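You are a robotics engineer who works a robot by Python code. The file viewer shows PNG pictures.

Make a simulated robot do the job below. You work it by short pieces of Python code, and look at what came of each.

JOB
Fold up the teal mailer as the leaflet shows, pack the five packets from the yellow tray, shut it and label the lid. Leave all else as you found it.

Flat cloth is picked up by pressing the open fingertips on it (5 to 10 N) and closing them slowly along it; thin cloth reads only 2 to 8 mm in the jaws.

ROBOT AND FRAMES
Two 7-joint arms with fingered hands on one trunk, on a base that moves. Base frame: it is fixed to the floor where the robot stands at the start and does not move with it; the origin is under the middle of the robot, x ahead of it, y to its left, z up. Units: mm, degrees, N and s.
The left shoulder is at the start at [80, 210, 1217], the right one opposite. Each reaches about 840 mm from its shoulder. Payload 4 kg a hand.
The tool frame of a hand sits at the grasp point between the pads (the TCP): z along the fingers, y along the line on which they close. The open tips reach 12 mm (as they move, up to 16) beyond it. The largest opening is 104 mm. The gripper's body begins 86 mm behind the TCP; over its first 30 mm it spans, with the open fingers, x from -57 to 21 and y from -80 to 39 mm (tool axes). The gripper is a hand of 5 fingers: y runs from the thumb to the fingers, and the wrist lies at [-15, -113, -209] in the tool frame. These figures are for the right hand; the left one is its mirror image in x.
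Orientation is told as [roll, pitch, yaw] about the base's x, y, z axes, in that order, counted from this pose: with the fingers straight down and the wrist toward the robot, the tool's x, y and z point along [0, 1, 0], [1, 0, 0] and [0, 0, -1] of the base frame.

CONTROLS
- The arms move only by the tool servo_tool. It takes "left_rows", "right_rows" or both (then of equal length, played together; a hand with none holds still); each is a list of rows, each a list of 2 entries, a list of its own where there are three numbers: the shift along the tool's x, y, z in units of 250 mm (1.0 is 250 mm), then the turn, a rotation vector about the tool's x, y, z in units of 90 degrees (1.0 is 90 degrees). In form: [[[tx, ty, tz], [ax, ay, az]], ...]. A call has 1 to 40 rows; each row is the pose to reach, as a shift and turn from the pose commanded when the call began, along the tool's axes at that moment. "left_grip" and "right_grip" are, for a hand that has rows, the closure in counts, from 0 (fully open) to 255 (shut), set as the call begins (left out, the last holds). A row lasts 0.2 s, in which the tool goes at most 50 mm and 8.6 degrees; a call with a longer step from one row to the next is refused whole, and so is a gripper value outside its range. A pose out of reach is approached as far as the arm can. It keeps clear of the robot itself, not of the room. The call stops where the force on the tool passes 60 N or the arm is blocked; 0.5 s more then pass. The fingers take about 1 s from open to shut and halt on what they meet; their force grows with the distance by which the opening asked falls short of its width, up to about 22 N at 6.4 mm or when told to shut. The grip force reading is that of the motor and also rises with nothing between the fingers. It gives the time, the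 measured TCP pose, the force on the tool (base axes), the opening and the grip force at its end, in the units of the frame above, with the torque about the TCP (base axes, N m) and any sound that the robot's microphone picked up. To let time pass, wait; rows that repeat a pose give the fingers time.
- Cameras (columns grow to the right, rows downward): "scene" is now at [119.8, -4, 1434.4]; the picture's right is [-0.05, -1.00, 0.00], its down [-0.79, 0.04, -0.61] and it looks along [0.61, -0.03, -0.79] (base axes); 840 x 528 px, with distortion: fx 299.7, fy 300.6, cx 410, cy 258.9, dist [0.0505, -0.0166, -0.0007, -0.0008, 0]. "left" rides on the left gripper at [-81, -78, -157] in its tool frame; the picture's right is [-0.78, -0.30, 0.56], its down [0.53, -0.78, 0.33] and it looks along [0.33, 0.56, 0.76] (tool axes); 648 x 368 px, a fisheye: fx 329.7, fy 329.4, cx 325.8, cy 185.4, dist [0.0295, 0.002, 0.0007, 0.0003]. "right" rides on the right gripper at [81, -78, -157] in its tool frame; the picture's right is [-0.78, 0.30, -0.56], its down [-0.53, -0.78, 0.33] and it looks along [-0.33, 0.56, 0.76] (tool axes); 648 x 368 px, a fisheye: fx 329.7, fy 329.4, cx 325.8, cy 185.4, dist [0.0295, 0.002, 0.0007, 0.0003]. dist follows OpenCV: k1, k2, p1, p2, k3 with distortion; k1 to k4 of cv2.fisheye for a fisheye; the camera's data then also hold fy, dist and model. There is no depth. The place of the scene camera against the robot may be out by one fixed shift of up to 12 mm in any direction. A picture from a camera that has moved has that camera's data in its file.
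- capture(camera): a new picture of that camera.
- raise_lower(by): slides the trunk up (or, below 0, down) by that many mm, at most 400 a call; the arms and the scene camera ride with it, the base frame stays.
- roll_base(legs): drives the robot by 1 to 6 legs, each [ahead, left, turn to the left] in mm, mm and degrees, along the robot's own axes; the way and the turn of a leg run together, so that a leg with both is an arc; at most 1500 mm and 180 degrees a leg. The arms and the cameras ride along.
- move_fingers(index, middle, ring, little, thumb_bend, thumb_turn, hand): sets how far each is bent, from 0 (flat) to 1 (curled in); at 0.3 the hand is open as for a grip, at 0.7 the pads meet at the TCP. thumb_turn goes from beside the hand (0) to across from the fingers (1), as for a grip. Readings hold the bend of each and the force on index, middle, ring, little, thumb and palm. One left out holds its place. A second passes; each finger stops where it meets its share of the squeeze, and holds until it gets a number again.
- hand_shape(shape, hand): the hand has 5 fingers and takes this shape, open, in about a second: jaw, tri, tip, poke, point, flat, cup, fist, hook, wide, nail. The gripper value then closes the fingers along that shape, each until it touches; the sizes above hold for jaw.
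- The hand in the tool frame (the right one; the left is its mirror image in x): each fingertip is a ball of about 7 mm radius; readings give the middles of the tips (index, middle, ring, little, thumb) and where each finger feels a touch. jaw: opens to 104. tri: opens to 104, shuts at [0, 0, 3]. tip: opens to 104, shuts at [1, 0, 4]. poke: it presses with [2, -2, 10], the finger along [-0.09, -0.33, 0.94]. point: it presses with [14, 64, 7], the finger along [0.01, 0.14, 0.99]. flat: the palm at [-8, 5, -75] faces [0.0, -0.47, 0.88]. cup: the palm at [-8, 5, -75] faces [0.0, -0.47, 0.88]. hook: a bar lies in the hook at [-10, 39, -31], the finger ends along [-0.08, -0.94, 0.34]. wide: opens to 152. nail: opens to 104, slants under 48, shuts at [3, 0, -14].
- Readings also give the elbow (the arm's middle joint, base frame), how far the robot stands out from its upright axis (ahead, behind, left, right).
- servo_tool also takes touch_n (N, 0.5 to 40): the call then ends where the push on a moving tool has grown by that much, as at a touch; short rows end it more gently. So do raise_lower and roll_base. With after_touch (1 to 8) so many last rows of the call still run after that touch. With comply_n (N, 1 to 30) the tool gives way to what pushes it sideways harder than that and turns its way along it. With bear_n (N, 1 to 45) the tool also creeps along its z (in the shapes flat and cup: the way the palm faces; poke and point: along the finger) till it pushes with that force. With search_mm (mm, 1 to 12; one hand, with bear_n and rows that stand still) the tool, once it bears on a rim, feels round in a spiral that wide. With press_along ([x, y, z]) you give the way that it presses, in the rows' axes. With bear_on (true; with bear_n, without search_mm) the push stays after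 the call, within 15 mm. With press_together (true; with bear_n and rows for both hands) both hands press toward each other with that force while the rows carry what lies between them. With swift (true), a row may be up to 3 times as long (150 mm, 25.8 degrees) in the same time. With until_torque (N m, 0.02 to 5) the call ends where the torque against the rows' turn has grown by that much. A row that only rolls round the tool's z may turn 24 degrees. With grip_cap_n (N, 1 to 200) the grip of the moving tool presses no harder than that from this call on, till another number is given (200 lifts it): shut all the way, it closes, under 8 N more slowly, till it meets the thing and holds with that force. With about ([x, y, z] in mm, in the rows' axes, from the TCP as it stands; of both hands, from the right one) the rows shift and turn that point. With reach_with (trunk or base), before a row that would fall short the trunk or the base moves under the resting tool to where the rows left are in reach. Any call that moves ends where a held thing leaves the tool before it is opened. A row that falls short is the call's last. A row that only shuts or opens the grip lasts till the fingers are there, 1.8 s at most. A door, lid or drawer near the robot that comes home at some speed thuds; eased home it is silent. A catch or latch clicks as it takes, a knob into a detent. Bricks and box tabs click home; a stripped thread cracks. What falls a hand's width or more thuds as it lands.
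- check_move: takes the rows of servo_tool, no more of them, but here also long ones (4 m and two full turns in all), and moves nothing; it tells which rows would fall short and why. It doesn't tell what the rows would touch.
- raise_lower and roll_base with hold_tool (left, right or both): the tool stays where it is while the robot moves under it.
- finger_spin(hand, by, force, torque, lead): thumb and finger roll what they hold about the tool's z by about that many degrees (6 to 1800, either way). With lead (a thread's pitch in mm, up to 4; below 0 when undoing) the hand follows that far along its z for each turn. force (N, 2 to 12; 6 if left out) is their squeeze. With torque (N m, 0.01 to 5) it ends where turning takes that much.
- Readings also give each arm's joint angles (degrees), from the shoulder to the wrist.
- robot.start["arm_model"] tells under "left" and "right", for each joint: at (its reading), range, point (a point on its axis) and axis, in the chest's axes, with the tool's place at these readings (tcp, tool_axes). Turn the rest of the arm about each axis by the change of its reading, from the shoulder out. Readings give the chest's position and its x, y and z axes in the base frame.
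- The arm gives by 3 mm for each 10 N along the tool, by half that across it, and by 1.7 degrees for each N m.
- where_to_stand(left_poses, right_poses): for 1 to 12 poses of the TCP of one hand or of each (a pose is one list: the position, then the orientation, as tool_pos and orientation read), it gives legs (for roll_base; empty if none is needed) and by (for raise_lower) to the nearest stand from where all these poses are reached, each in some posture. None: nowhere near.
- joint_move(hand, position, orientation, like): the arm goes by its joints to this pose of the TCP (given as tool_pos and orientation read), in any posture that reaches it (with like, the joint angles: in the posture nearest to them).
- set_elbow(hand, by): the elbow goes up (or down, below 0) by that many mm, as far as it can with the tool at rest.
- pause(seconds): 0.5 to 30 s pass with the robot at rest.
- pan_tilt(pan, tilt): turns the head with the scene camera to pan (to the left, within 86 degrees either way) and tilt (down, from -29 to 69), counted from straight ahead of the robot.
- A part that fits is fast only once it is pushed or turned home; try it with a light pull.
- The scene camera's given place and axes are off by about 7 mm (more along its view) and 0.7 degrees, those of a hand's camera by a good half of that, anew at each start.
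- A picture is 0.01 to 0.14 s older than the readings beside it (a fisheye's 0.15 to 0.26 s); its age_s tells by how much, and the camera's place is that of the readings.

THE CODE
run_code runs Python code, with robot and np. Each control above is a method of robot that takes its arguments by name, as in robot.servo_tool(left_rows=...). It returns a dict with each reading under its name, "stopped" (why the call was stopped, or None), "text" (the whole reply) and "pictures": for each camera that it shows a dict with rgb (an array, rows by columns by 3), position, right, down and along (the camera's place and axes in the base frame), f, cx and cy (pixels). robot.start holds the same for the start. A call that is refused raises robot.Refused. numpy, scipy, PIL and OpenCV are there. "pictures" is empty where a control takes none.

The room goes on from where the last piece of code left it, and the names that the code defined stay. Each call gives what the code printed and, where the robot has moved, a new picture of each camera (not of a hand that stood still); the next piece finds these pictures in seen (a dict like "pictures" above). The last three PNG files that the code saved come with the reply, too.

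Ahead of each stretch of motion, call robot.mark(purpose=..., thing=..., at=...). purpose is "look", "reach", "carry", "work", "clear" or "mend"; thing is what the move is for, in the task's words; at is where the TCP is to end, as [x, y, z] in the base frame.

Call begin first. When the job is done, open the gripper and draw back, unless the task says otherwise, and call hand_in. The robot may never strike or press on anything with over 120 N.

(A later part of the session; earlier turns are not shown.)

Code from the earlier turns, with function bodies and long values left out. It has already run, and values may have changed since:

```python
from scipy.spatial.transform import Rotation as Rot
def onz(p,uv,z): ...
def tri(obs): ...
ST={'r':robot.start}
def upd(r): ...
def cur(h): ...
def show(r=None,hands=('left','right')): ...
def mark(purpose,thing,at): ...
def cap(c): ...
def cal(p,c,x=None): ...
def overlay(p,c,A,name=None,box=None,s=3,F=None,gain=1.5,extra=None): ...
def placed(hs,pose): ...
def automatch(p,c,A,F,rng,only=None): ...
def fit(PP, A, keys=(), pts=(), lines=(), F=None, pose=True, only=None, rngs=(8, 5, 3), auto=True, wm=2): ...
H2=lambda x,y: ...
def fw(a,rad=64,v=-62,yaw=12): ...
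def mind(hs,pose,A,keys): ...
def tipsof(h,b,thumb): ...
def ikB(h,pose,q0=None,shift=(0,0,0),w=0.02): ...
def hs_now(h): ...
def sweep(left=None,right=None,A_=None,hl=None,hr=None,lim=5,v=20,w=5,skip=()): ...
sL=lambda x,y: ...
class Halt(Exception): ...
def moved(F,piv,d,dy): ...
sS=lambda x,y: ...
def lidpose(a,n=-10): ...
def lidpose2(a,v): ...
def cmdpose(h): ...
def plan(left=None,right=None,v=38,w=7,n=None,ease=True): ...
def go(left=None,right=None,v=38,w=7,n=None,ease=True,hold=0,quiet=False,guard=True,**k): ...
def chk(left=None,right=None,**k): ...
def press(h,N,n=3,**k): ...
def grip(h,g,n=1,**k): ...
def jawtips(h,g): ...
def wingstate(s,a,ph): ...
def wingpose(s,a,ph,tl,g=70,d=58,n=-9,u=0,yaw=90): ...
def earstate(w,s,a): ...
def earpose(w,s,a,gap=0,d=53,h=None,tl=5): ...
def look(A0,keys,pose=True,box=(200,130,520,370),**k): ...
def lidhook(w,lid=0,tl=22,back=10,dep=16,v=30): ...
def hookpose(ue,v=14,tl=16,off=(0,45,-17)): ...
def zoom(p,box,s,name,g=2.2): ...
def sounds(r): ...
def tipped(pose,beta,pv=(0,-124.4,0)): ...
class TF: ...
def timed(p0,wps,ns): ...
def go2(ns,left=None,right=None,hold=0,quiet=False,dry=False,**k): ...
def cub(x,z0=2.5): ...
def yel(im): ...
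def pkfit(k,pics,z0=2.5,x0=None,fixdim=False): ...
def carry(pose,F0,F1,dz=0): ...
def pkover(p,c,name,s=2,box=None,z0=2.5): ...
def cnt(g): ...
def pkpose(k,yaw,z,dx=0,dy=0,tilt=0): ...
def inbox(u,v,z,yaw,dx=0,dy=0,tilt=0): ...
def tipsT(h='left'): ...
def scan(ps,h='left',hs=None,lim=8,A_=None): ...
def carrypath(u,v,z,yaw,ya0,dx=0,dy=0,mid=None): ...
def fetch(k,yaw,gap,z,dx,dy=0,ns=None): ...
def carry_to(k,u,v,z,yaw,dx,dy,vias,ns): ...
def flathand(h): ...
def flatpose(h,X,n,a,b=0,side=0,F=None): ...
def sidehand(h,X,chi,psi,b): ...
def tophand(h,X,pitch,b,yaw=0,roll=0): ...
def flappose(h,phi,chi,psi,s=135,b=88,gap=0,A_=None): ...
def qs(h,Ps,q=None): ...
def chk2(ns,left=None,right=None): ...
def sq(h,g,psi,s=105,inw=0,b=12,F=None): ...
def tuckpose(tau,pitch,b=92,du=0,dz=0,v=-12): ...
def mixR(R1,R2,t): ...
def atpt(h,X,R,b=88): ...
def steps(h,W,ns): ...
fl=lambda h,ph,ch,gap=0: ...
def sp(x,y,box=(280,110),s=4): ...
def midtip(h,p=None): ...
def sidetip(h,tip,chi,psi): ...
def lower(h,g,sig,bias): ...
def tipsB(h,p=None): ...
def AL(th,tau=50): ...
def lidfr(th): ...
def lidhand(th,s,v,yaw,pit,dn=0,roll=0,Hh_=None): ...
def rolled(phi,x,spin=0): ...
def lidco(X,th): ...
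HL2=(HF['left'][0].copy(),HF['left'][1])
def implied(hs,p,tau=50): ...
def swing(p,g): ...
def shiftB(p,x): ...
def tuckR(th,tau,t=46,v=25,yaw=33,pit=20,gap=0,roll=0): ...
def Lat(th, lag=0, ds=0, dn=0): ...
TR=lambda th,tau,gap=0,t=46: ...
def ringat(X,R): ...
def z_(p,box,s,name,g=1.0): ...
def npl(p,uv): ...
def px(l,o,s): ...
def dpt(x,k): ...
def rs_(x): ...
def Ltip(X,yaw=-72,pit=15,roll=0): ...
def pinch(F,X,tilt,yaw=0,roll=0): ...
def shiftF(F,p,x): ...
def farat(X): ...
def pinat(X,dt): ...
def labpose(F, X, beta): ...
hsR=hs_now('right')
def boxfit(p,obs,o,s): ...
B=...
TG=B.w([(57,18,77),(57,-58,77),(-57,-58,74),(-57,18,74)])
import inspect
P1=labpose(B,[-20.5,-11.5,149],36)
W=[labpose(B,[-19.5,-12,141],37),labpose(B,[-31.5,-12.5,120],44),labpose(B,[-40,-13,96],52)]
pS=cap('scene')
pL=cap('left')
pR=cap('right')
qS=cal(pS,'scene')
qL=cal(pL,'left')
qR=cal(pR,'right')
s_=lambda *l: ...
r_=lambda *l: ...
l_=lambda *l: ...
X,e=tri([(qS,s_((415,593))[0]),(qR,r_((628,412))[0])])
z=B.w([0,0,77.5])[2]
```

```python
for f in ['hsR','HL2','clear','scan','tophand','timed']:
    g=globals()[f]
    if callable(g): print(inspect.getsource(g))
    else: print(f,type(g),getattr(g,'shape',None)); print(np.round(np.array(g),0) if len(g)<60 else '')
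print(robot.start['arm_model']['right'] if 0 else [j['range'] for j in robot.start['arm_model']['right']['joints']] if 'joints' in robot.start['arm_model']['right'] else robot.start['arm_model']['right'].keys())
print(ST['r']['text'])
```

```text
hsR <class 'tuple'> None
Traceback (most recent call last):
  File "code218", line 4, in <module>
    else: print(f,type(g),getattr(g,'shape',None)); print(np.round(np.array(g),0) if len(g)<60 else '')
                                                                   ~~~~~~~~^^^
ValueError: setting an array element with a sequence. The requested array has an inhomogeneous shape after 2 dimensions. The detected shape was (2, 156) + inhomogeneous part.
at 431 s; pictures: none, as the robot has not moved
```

```python
print([np.array(x).shape for x in hsR])
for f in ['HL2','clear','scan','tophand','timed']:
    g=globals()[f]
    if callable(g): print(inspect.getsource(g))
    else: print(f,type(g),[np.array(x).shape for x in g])
print(ST['r']['text'])
```

```text
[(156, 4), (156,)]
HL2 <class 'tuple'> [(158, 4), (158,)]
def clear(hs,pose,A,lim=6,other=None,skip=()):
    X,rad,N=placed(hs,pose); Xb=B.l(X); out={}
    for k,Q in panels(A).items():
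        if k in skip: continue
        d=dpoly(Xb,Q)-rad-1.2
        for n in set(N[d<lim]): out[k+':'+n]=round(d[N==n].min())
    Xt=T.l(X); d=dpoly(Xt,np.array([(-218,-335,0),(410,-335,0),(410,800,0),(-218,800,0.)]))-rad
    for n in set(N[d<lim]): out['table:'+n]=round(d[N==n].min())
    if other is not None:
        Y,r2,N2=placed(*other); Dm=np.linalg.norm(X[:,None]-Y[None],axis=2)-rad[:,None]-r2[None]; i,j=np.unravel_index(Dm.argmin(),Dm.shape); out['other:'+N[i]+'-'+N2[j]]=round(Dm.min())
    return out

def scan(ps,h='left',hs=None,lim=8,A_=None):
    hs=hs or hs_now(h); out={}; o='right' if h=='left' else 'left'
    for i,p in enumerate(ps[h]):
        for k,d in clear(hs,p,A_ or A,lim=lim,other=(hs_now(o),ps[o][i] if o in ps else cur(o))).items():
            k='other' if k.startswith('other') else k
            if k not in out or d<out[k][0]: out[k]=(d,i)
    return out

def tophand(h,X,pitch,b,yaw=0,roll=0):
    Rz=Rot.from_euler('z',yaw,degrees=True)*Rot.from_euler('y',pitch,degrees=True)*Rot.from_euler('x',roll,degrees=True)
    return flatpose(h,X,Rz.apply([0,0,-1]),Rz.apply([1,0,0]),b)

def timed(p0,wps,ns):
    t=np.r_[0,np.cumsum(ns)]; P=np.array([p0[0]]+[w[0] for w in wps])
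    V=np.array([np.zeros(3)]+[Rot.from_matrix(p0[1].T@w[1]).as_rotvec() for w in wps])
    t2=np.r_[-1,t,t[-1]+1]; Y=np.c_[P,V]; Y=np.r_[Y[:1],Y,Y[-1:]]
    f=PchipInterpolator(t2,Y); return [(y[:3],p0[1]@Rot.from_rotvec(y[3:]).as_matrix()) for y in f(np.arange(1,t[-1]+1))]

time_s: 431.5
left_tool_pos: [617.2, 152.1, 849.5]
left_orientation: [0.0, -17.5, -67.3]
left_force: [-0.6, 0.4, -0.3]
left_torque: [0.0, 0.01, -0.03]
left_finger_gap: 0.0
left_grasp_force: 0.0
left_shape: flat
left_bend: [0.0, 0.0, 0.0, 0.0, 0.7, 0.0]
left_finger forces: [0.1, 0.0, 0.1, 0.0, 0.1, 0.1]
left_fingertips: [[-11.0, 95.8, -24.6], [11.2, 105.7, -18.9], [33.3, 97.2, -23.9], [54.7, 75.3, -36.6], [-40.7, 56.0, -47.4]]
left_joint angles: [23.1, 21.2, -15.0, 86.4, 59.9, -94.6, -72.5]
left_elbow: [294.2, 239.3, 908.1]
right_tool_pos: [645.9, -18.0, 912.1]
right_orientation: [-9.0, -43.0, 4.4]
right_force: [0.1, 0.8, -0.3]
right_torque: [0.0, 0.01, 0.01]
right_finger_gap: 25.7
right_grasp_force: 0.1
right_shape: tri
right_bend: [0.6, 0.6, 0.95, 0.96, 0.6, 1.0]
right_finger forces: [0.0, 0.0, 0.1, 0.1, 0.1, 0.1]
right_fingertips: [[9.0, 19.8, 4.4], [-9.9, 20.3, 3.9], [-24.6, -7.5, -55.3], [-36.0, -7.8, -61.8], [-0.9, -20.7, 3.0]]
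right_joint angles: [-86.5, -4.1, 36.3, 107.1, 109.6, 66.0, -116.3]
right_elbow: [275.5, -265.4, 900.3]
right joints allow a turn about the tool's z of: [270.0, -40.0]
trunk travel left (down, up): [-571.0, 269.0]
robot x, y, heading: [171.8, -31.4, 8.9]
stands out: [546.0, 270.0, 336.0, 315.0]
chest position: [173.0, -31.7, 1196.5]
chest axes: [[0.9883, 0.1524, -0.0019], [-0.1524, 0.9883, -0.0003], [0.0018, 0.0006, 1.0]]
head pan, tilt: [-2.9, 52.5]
at 431 s; pictures: none, as the robot has not moved
```

```python
def low(hs,pose,top=78):
    X,rad,N=placed(hs,pose); Xb=B.l(X); out={}
    for n in set(N):
        m=(N==n); zz=Xb[m,2]-rad[m]; i=zz.argmin()
        if zz[i]<top+15: out[str(n)]=np.round(np.r_[Xb[m][i,:2],zz[i]]).tolist()
    return out
def gapLR(pl,pr):
    X,r1,N=placed(HL2,pl); Y,r2,N2=placed(hsR,pr); Dm=np.linalg.norm(X[:,None]-Y[None],axis=2)-r1[:,None]-r2[None]; i,j=np.unravel_index(Dm.argmin(),Dm.shape); return N[i],N2[j],round(Dm.min())
def yawB(pose,X,deg):
    Rz=B.R@Rot.from_euler('z',deg,degrees=True).as_matrix()@B.R.T; c=B.w(X); return c+Rz@(pose[0]-c),Rz@pose[1]
print('now',low(hsR,cur('right')))
PR=yawB(labpose(B,[-46,-20,93],52),[-46,-20,93],3); print(low(hsR,PR))
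for X,yaw,pit in [([14,-18,84],-85,9),([20,-18,84],-85,9),([20,-18,84],-85,14),([20,-18,84],-90,12)]:
    pl=Ltip(X,yaw,pit); print(X,yaw,pit,np.round(tipsB('left',pl)).tolist(),low(HL2,pl),gapLR(pl,PR))
    chk2([8],left=[pl],right=[PR])
```

```text
now {'thumb3': [-41.0, -13.0, 89.0]}
{'thumb3': [-46.0, -20.0, 86.0], 'thumb2': [-64.0, -13.0, 93.0]}
[14, -18, 84] -85 9 [[-8.0, -10.0, 86.0], [15.0, -19.0, 84.0], [36.0, -8.0, 86.0], [55.0, 19.0, 91.0], [-42.0, 32.0, 94.0]] {'thumb3': [-42.0, 32.0, 87.0], 'ring1': [29.0, 32.0, 87.0], 'ring2': [33.0, 9.0, 83.0], 'flange': [3.0, 160.0, 92.0], 'middle3': [14.0, -19.0, 77.0], 'thumb1': [-23.0, 90.0, 89.0], 'middle2': [12.0, -0.0, 80.0], 'index1': [-10.0, 29.0, 90.0], 'palm': [7.0, 62.0, 90.0], 'ring3': [36.0, -9.0, 79.0], 'index3': [-8.0, -11.0, 80.0], 'little2': [51.0, 31.0, 91.0], 'little3': [55.0, 17.0, 86.0], 'middle1': [10.0, 25.0, 84.0], 'index2': [-9.0, 6.0, 85.0], 'thumb2': [-35.0, 54.0, 88.0]} (np.str_('index3'), np.str_('index3'), 19)
[8] every row is in reach
[20, -18, 84] -85 9 [[-2.0, -10.0, 86.0], [21.0, -19.0, 84.0], [42.0, -8.0, 86.0], [61.0, 19.0, 91.0], [-36.0, 32.0, 94.0]] {'thumb3': [-36.0, 32.0, 87.0], 'ring1': [35.0, 32.0, 87.0], 'ring2': [39.0, 9.0, 83.0], 'flange': [9.0, 160.0, 92.0], 'middle3': [20.0, -19.0, 77.0], 'thumb1': [-17.0, 90.0, 89.0], 'middle2': [18.0, -0.0, 80.0], 'index1': [-4.0, 29.0, 90.0], 'palm': [13.0, 62.0, 90.0], 'ring3': [42.0, -9.0, 79.0], 'index3': [-2.0, -11.0, 80.0], 'little2': [57.0, 31.0, 91.0], 'little3': [61.0, 17.0, 86.0], 'middle1': [16.0, 25.0, 84.0], 'index2': [-3.0, 6.0, 85.0], 'thumb2': [-29.0, 54.0, 88.0]} (np.str_('index3'), np.str_('index3'), 20)
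[8] every row is in reach
[20, -18, 84] -85 14 [[-2.0, -11.0, 87.0], [21.0, -20.0, 84.0], [42.0, -9.0, 86.0], [61.0, 18.0, 93.0], [-36.0, 31.0, 99.0]] {'thumb3': [-35.0, 30.0, 92.0], 'ring1': [35.0, 31.0, 91.0], 'ring2': [39.0, 8.0, 85.0], 'middle3': [20.0, -20.0, 77.0], 'middle2': [18.0, -1.0, 82.0], 'ring3': [42.0, -9.0, 80.0], 'index3': [-2.0, -12.0, 80.0], 'little3': [61.0, 15.0, 88.0], 'middle1': [16.0, 24.0, 88.0], 'index2': [-3.0, 4.0, 87.0]} (np.str_('index3'), np.str_('index3'), 18)
[8] every row is in reach
[20, -18, 84] -90 12 [[-1.0, -9.0, 86.0], [21.0, -20.0, 84.0], [43.0, -10.0, 86.0], [64.0, 14.0, 92.0], [-31.0, 36.0, 97.0]] {'thumb3': [-31.0, 36.0, 90.0], 'ring1': [39.0, 30.0, 90.0], 'ring2': [41.0, 7.0, 84.0], 'middle3': [20.0, -20.0, 77.0], 'middle2': [20.0, -1.0, 81.0], 'index1': [0.0, 30.0, 92.0], 'ring3': [43.0, -11.0, 80.0], 'index3': [-1.0, -9.0, 80.0], 'little3': [64.0, 12.0, 87.0], 'middle1': [20.0, 25.0, 87.0], 'index2': [-1.0, 7.0, 86.0], 'thumb2': [-22.0, 56.0, 92.0]} (np.str_('index3'), np.str_('index3'), 20)
[8] every row is in reach
at 431 s; pictures: scene
```

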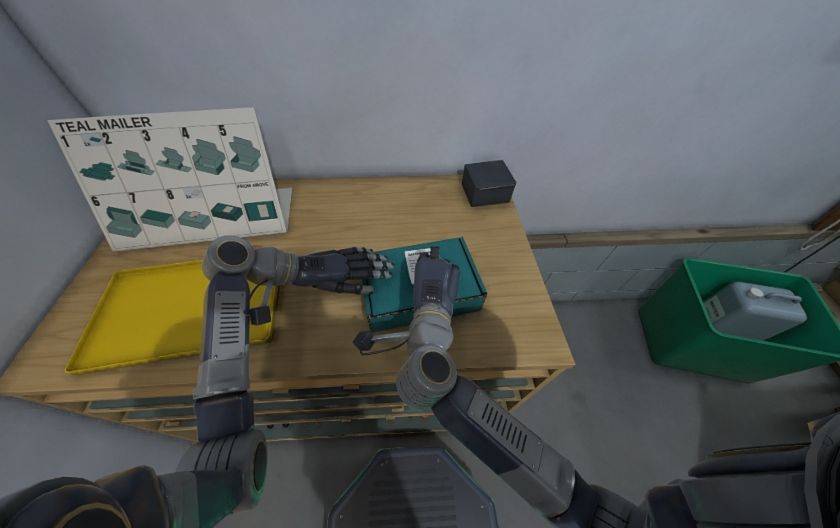

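```python
PR=yawB(labpose(B,[-48.5,-19.5,92.5],52),[-48.5,-19.5,92.5],3)
PL=Ltip([17,-18,94],-85,9)
mark('carry','label',PR[0])
r=go(left=[PL],right=[PR],n=6)
pS=cap('scene'); pL=cap('left'); pR=cap('right')
overlay(pS,'scene',None,'a.png',box=(360,210,500,330),s=8,gain=1.2,extra=TG)
overlay(pL,'left',None,'b.png',box=(180,0,500,220),s=4,gain=1.5,extra=TG)
overlay(pR,'right',None,'c.png',box=(80,130,400,330),s=4,gain=1.5,extra=TG)
```

```text
t 432.9 stopped: None
left B [-1.7 71.4 40.3] rpyB [ -0.3 -19.  -85.2] F [-0.5  0.3 -1.1] gap 0.0 ff [0.0, 0.0, 0.0, 0.0, 0.1, 0.1]
   idx [ -5.6 -11.8  94.8] mid [ 17.5 -21.2  92.5] thumb [-38.8  30.6 103.6] q [ 13.  22. -18.  83.  59. -82. -67.]
right B [-35.6 -20.1 108.7] rpyB [ -9.  -43.   -9.9] F [-0.4  0.3  0.2] gap 25.7 ff [0.0, 0.0, 0.0, 0.0, 0.0, 0.1]
   idx [-16.1 -15.2 118. ] mid [-21.2 -33.2 120.9] thumb [-48.9 -19.2  92.5] q [ -86.   -9.   35.  110.  112.   64. -115.]
at 433 s; pictures: scene, right, left, a.png, b.png, c.png
```

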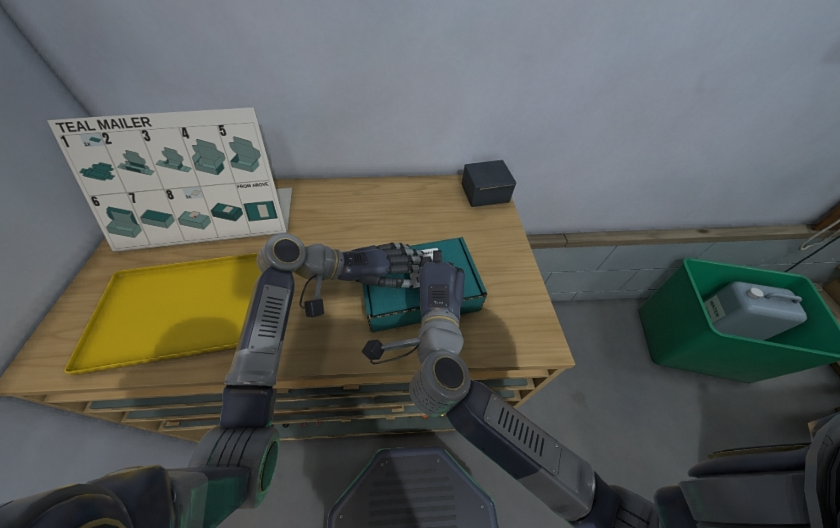

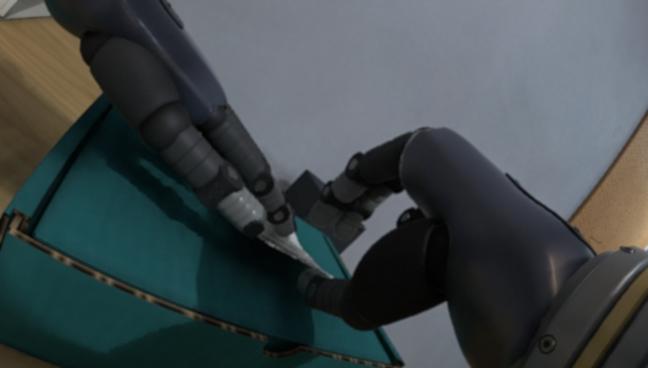

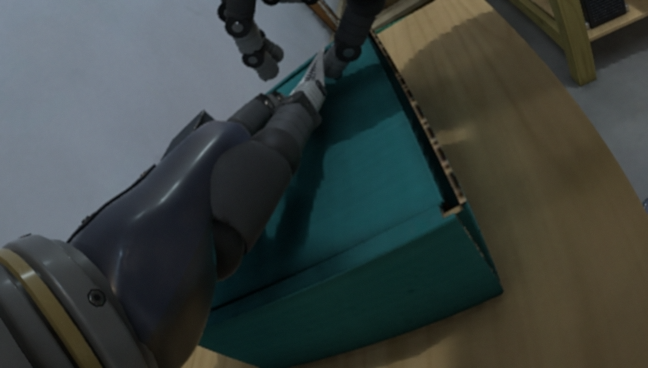

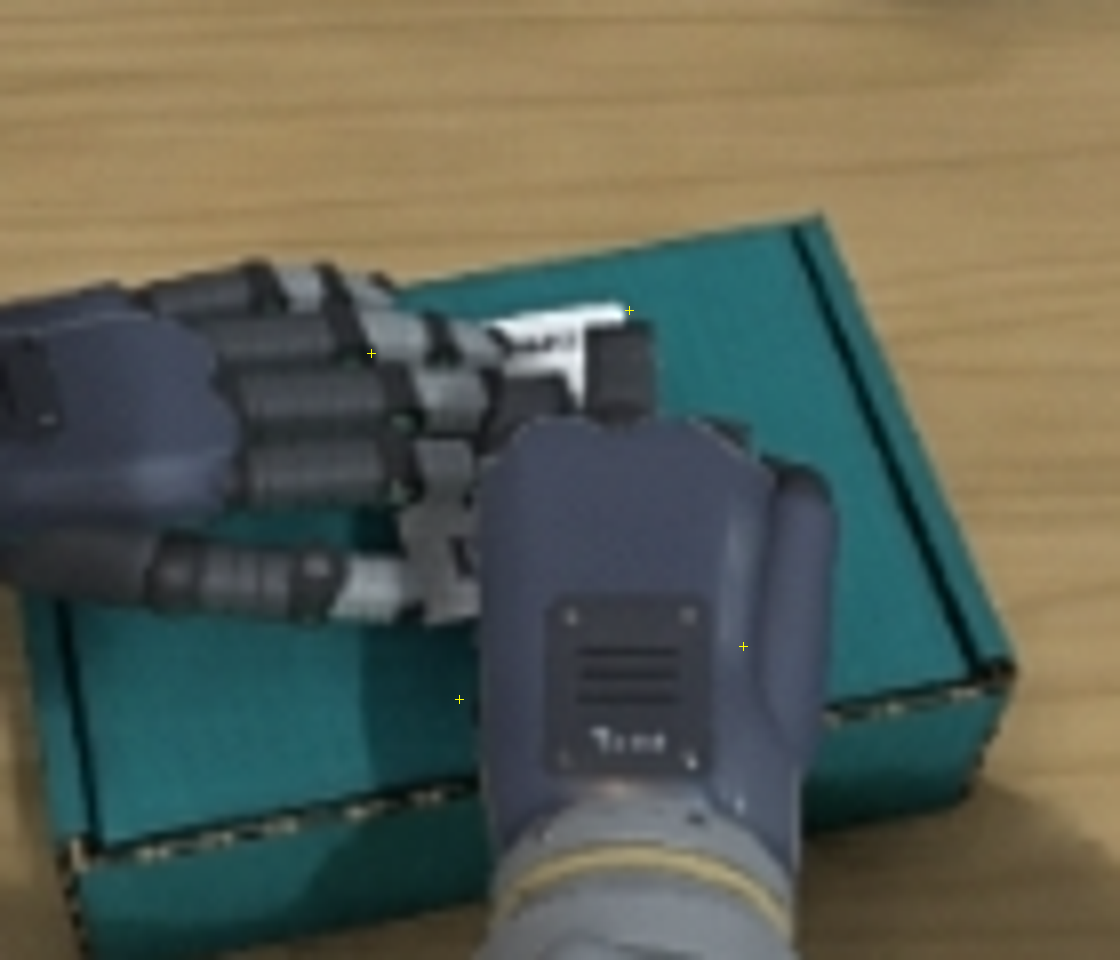

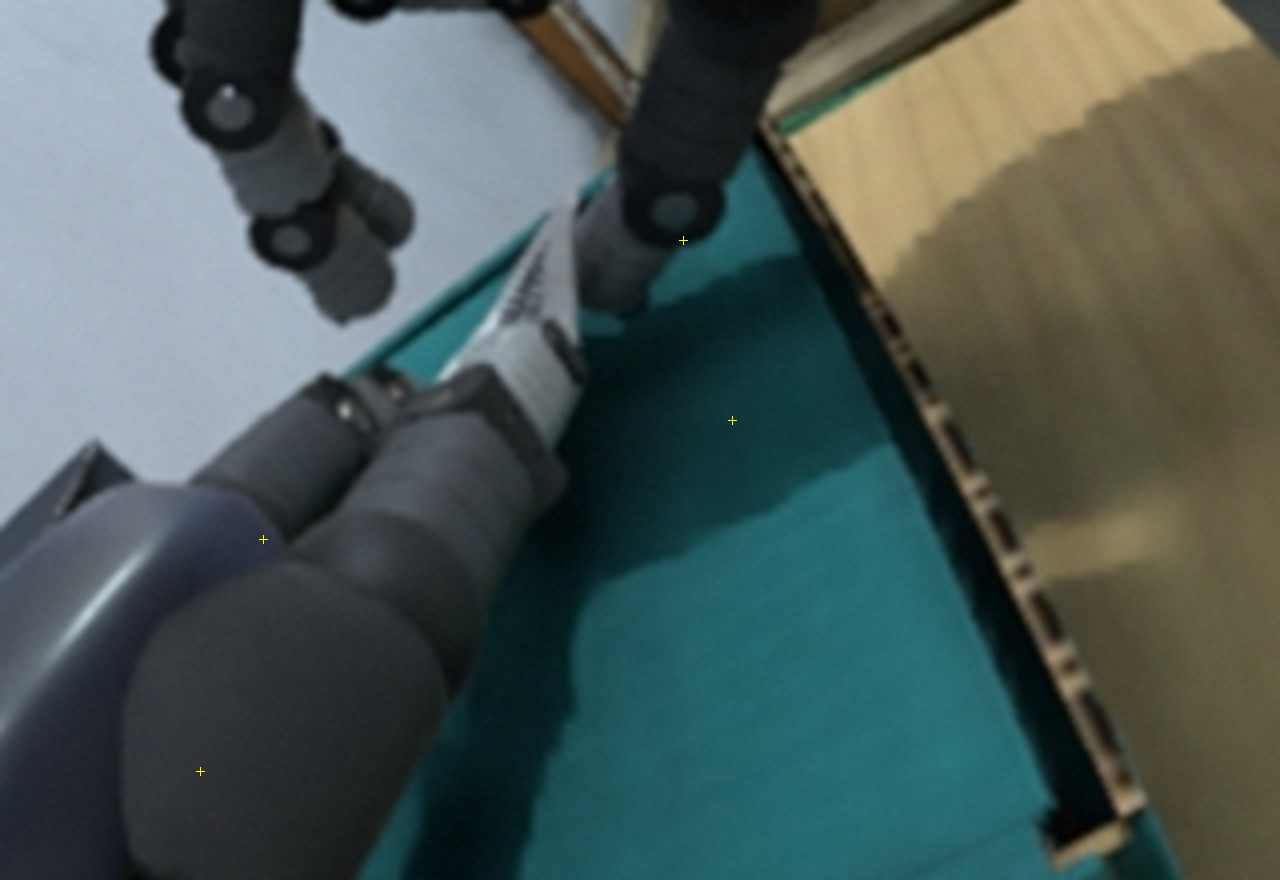

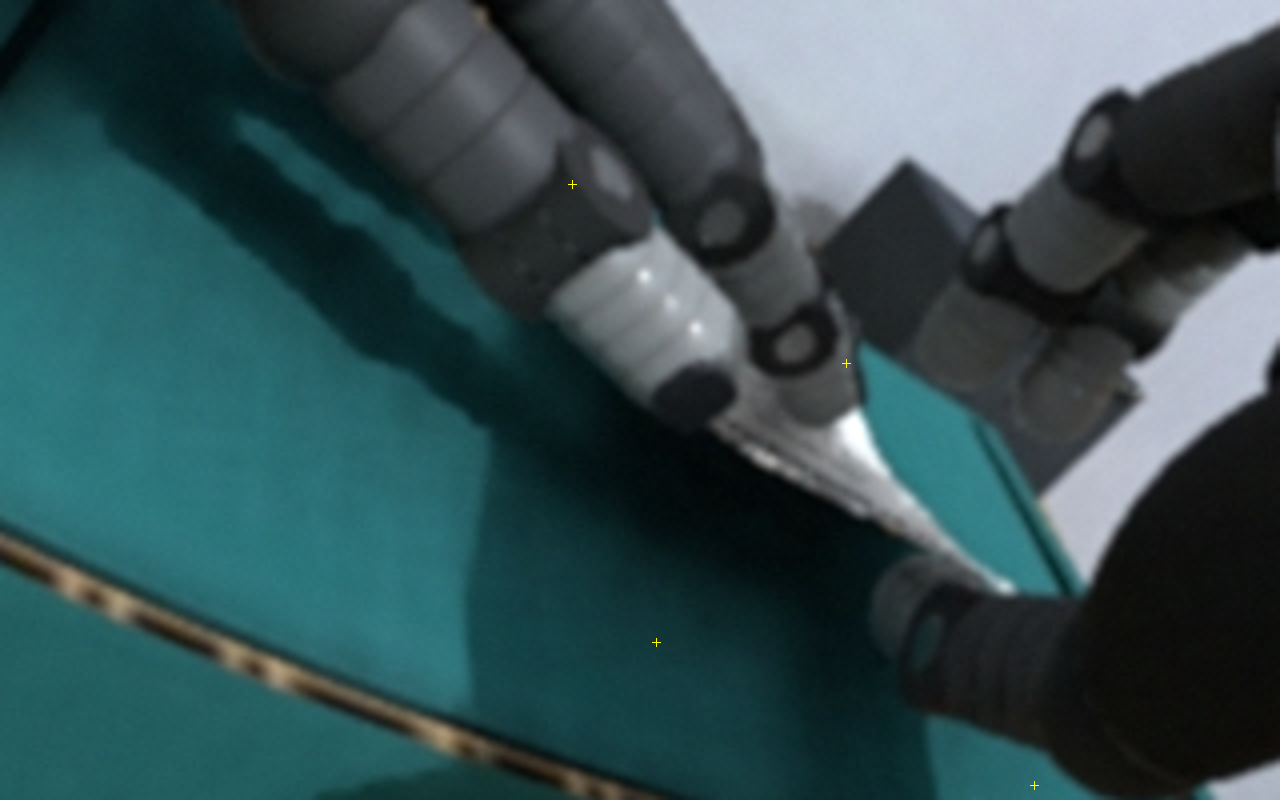

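```python
p,R=cur('left'); dn=R.T@np.array([0,0,-1.])
mark('work','label',p+[0,0,-16])
rows=[[ (dn*d/250).tolist(),[0,0,0]] for d in (3,6,8,8,8,8,8,8)]
r=upd(robot.servo_tool(left_rows=rows,bear_n=20,press_along=dn.tolist(),bear_on=True)); show(r); print(r['text'][:400])
pS=cap('scene'); pL=cap('left'); pR=cap('right')
overlay(pS,'scene',None,'a.png',box=(360,210,500,330),s=8,gain=1.2,extra=TG)
overlay(pL,'left',None,'b.png',box=(180,0,500,220),s=4,gain=1.5,extra=TG)
overlay(pR,'right',None,'c.png',box=(80,130,400,330),s=4,gain=1.5,extra=TG)
```

```text
t 435.0 stopped: None
left B [ 0.1 69.6 17.8] rpyB [  0.7 -22.8 -85.5] F [-0.9 -1.2 18.4] gap 0.0 ff [4.7, 4.7, 6.8, 2.0, 0.0, 0.1]
   idx [ -5.7 -10.8  81.1] mid [ 17.8 -20.5  80.8] thumb [-38.   31.7  83. ] q [ 13.  20. -17.  79.  63. -78. -75.]
right B [-35.1 -19.4 108.9] rpyB [ -9.1 -43.   -9.9] F [0.5 0.5 0.4] gap 25.6 ff [0.0, 0.1, 0.1, 0.0, 0.0, 0.1]
   idx [-15.5 -14.5 118.2] mid [-20.7 -32.4 121.1] thumb [-48.3 -18.5  92.7] q [ -86.   -9.   35.  109.  112.   64. -115.]
  >> left_touch: [[-12.6, 95.8, -23.4], [10.7, 107.2, -19.3], [32.9, 98.2, -23.8], [55.4, 74.6, -33.6], -]
time_s: 435.0
left_tool_pos: [646.7, 71.1, 817.8]
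left_orientation: [0.7, -22.8, -67.7]
left_force: [-0.5, -1.4, 18.4]
left_mean force: [-0.5, 0.7, 13.72]
left_still pressing with: 20
left_torque: [-1.2, -0.83, -0.02]
left_finger_gap: 0.0
left_grasp_force: 0.2
left_shape: flat
left_bend: [0.0, 0.0, 0.0, 0.0, 0.71, 0.0]
left_finger forces: [4.7, 4.7, 6.8, 2.0, 0.0, 0.1]
left_fingertips: [[-11.8, 98
at 435 s; pictures: scene, left, a.png, b.png, c.png
```

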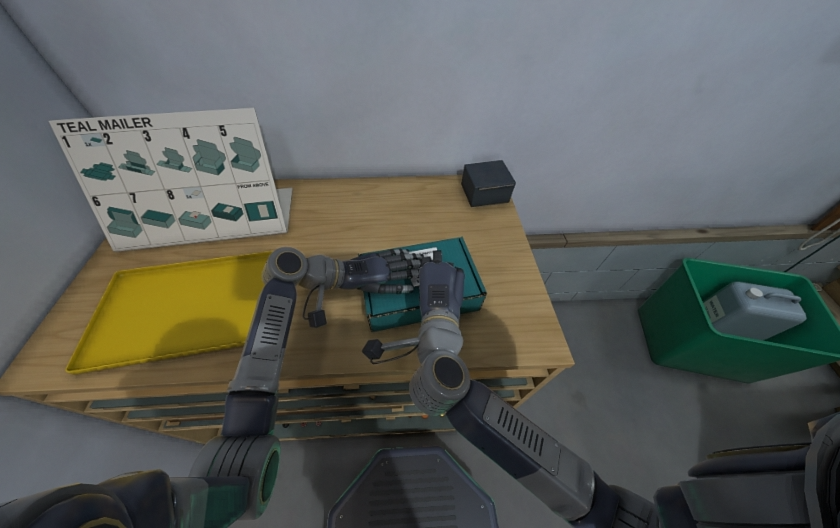

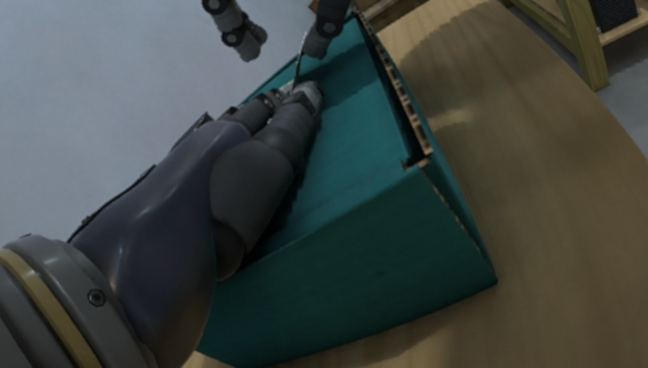

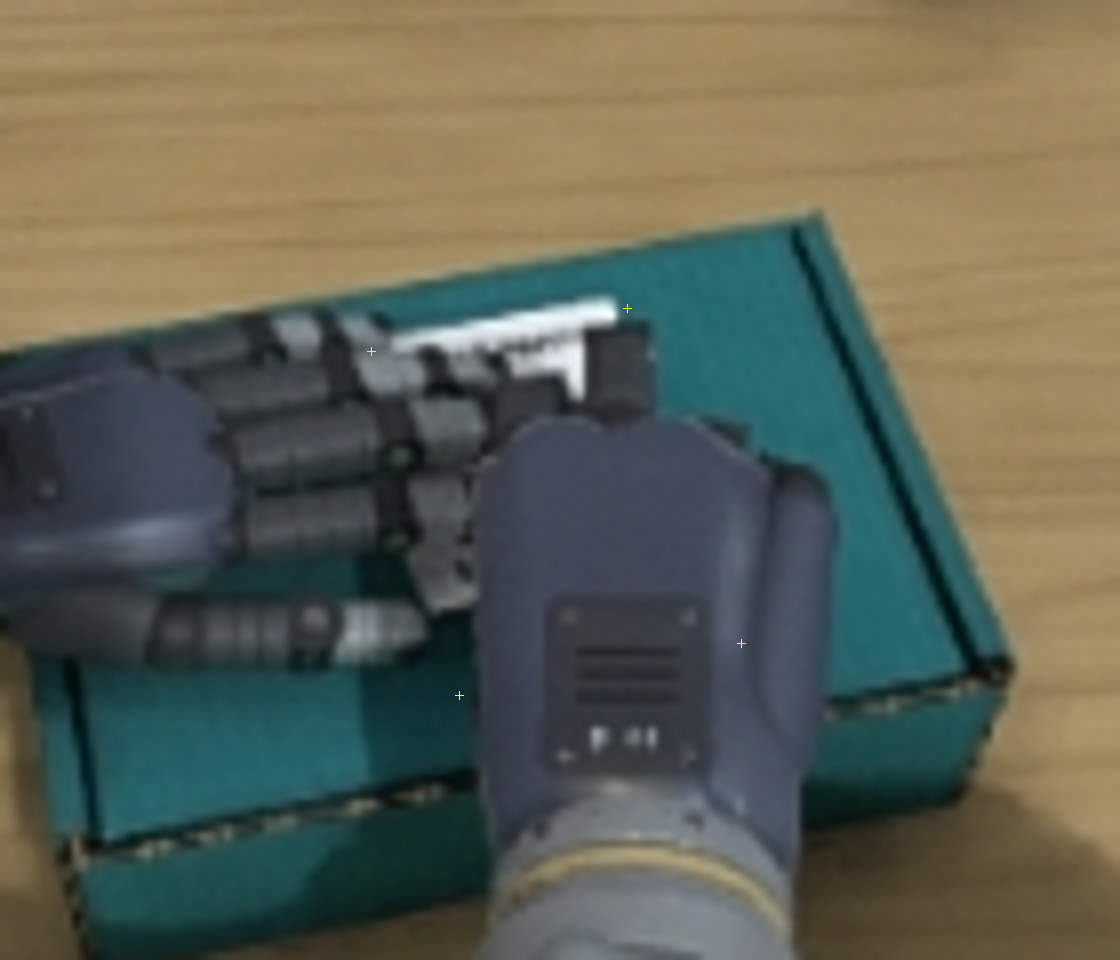

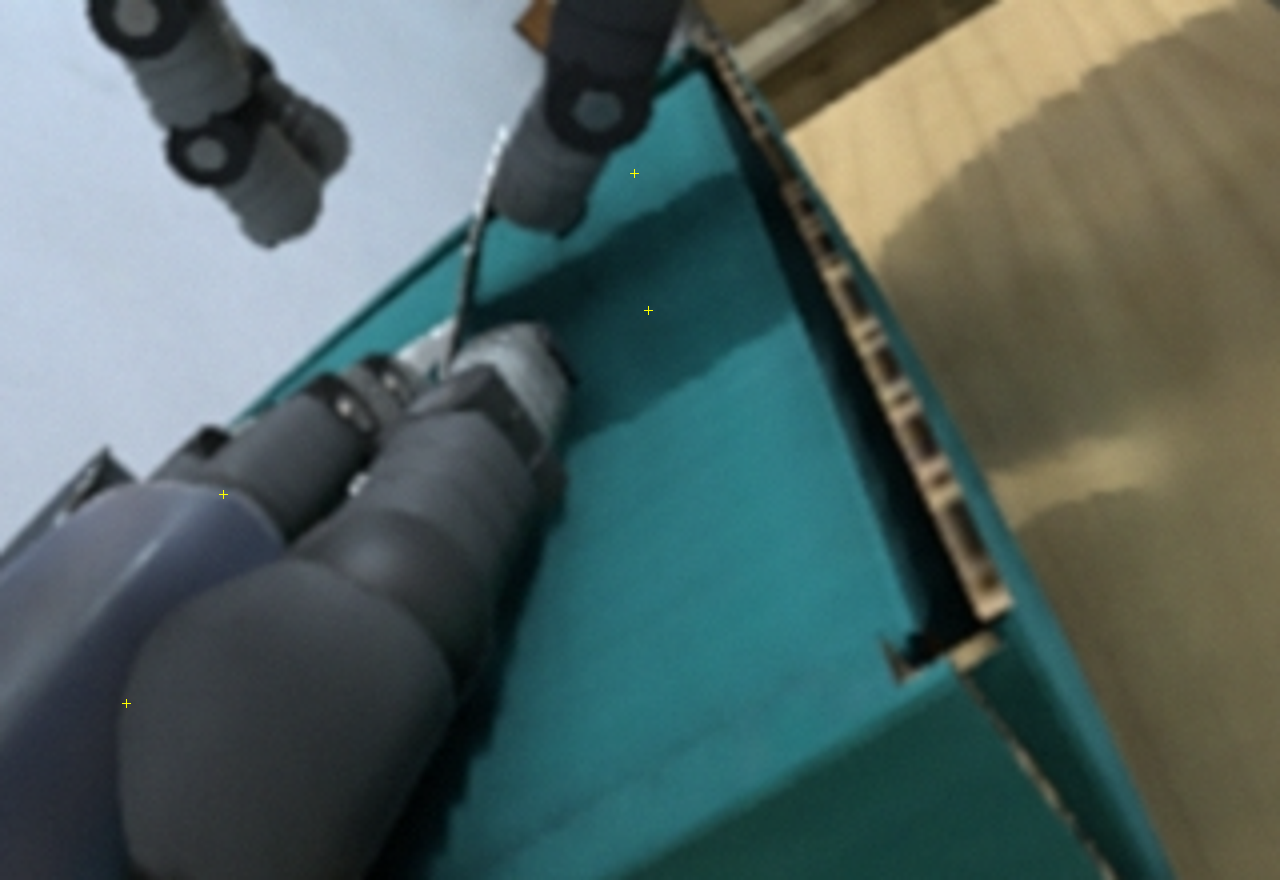

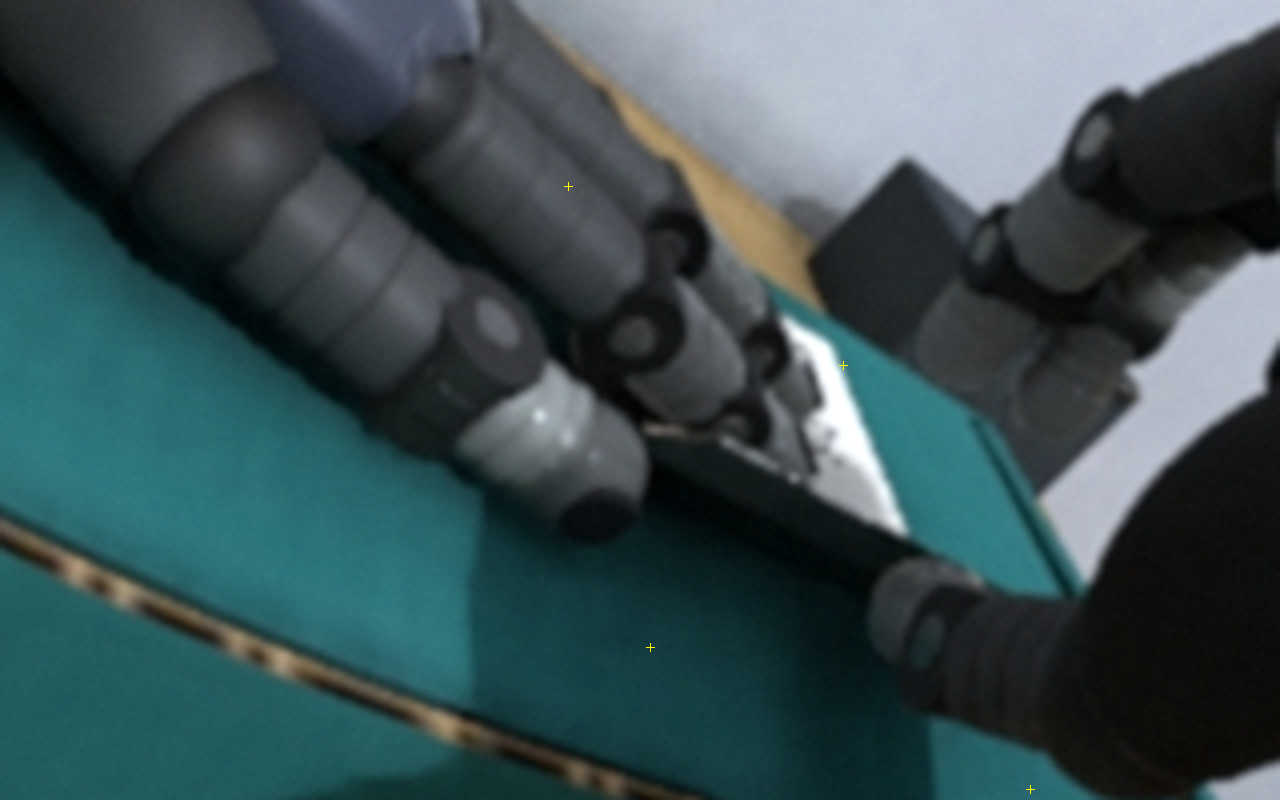

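```python
P=shiftB(cur('right'),[-16,0,-3])
mark('clear','label',P[0])
r=go(right=[P],n=9,ease=False,touch_n=10); show(r,['left'])
pS=cap('scene'); pL=cap('left'); pR=cap('right')
overlay(pS,'scene',None,'a.png',box=(360,210,500,330),s=8,gain=1.2,extra=TG)
overlay(pL,'left',None,'b.png',box=(180,0,500,220),s=4,gain=1.5,extra=TG)
overlay(pR,'right',None,'c.png',box=(80,130,400,330),s=4,gain=1.5,extra=TG)
```

```text
t 438.1 stopped: None
right B [-50.6 -20.4 107.5] rpyB [ -9.1 -43.1 -10. ] F [-0.6  1.4  0.5] gap 25.6 ff [0.0, 0.1, 0.0, 0.1, 0.0, 0.0]
   idx [-31.1 -15.5 116.8] mid [-36.3 -33.4 119.7] thumb [-63.8 -19.4  91.3] q [ -87.  -12.   32.  111.  112.   68. -113.]
  >> left_touch: [[-11.6, 93.7, -19.6], [10.8, 105.2, -15.8], [33.5, 95.4, -19.5], -, -]
t 438.1 stopped: None
left B [-0.1 67.9 20.4] rpyB [  0.8 -23.1 -85.5] F [-0.4 -3.8 20.9] gap 96.1 ff [5.1, 8.6, 7.1, 0.0, 0.0, 0.0]
   idx [ -6.1 -11.3  79.9] mid [ 17.3 -21.   80.1] thumb [-38.3  30.2  85.7] q [ 13.  20. -17.  79.  63. -79. -75.]
  >> left_touch: [[-11.6, 93.7, -19.6], [10.8, 105.2, -15.8], [33.5, 95.4, -19.5], -, -]
at 438 s; pictures: scene, right, left, a.png, b.png, c.png
```

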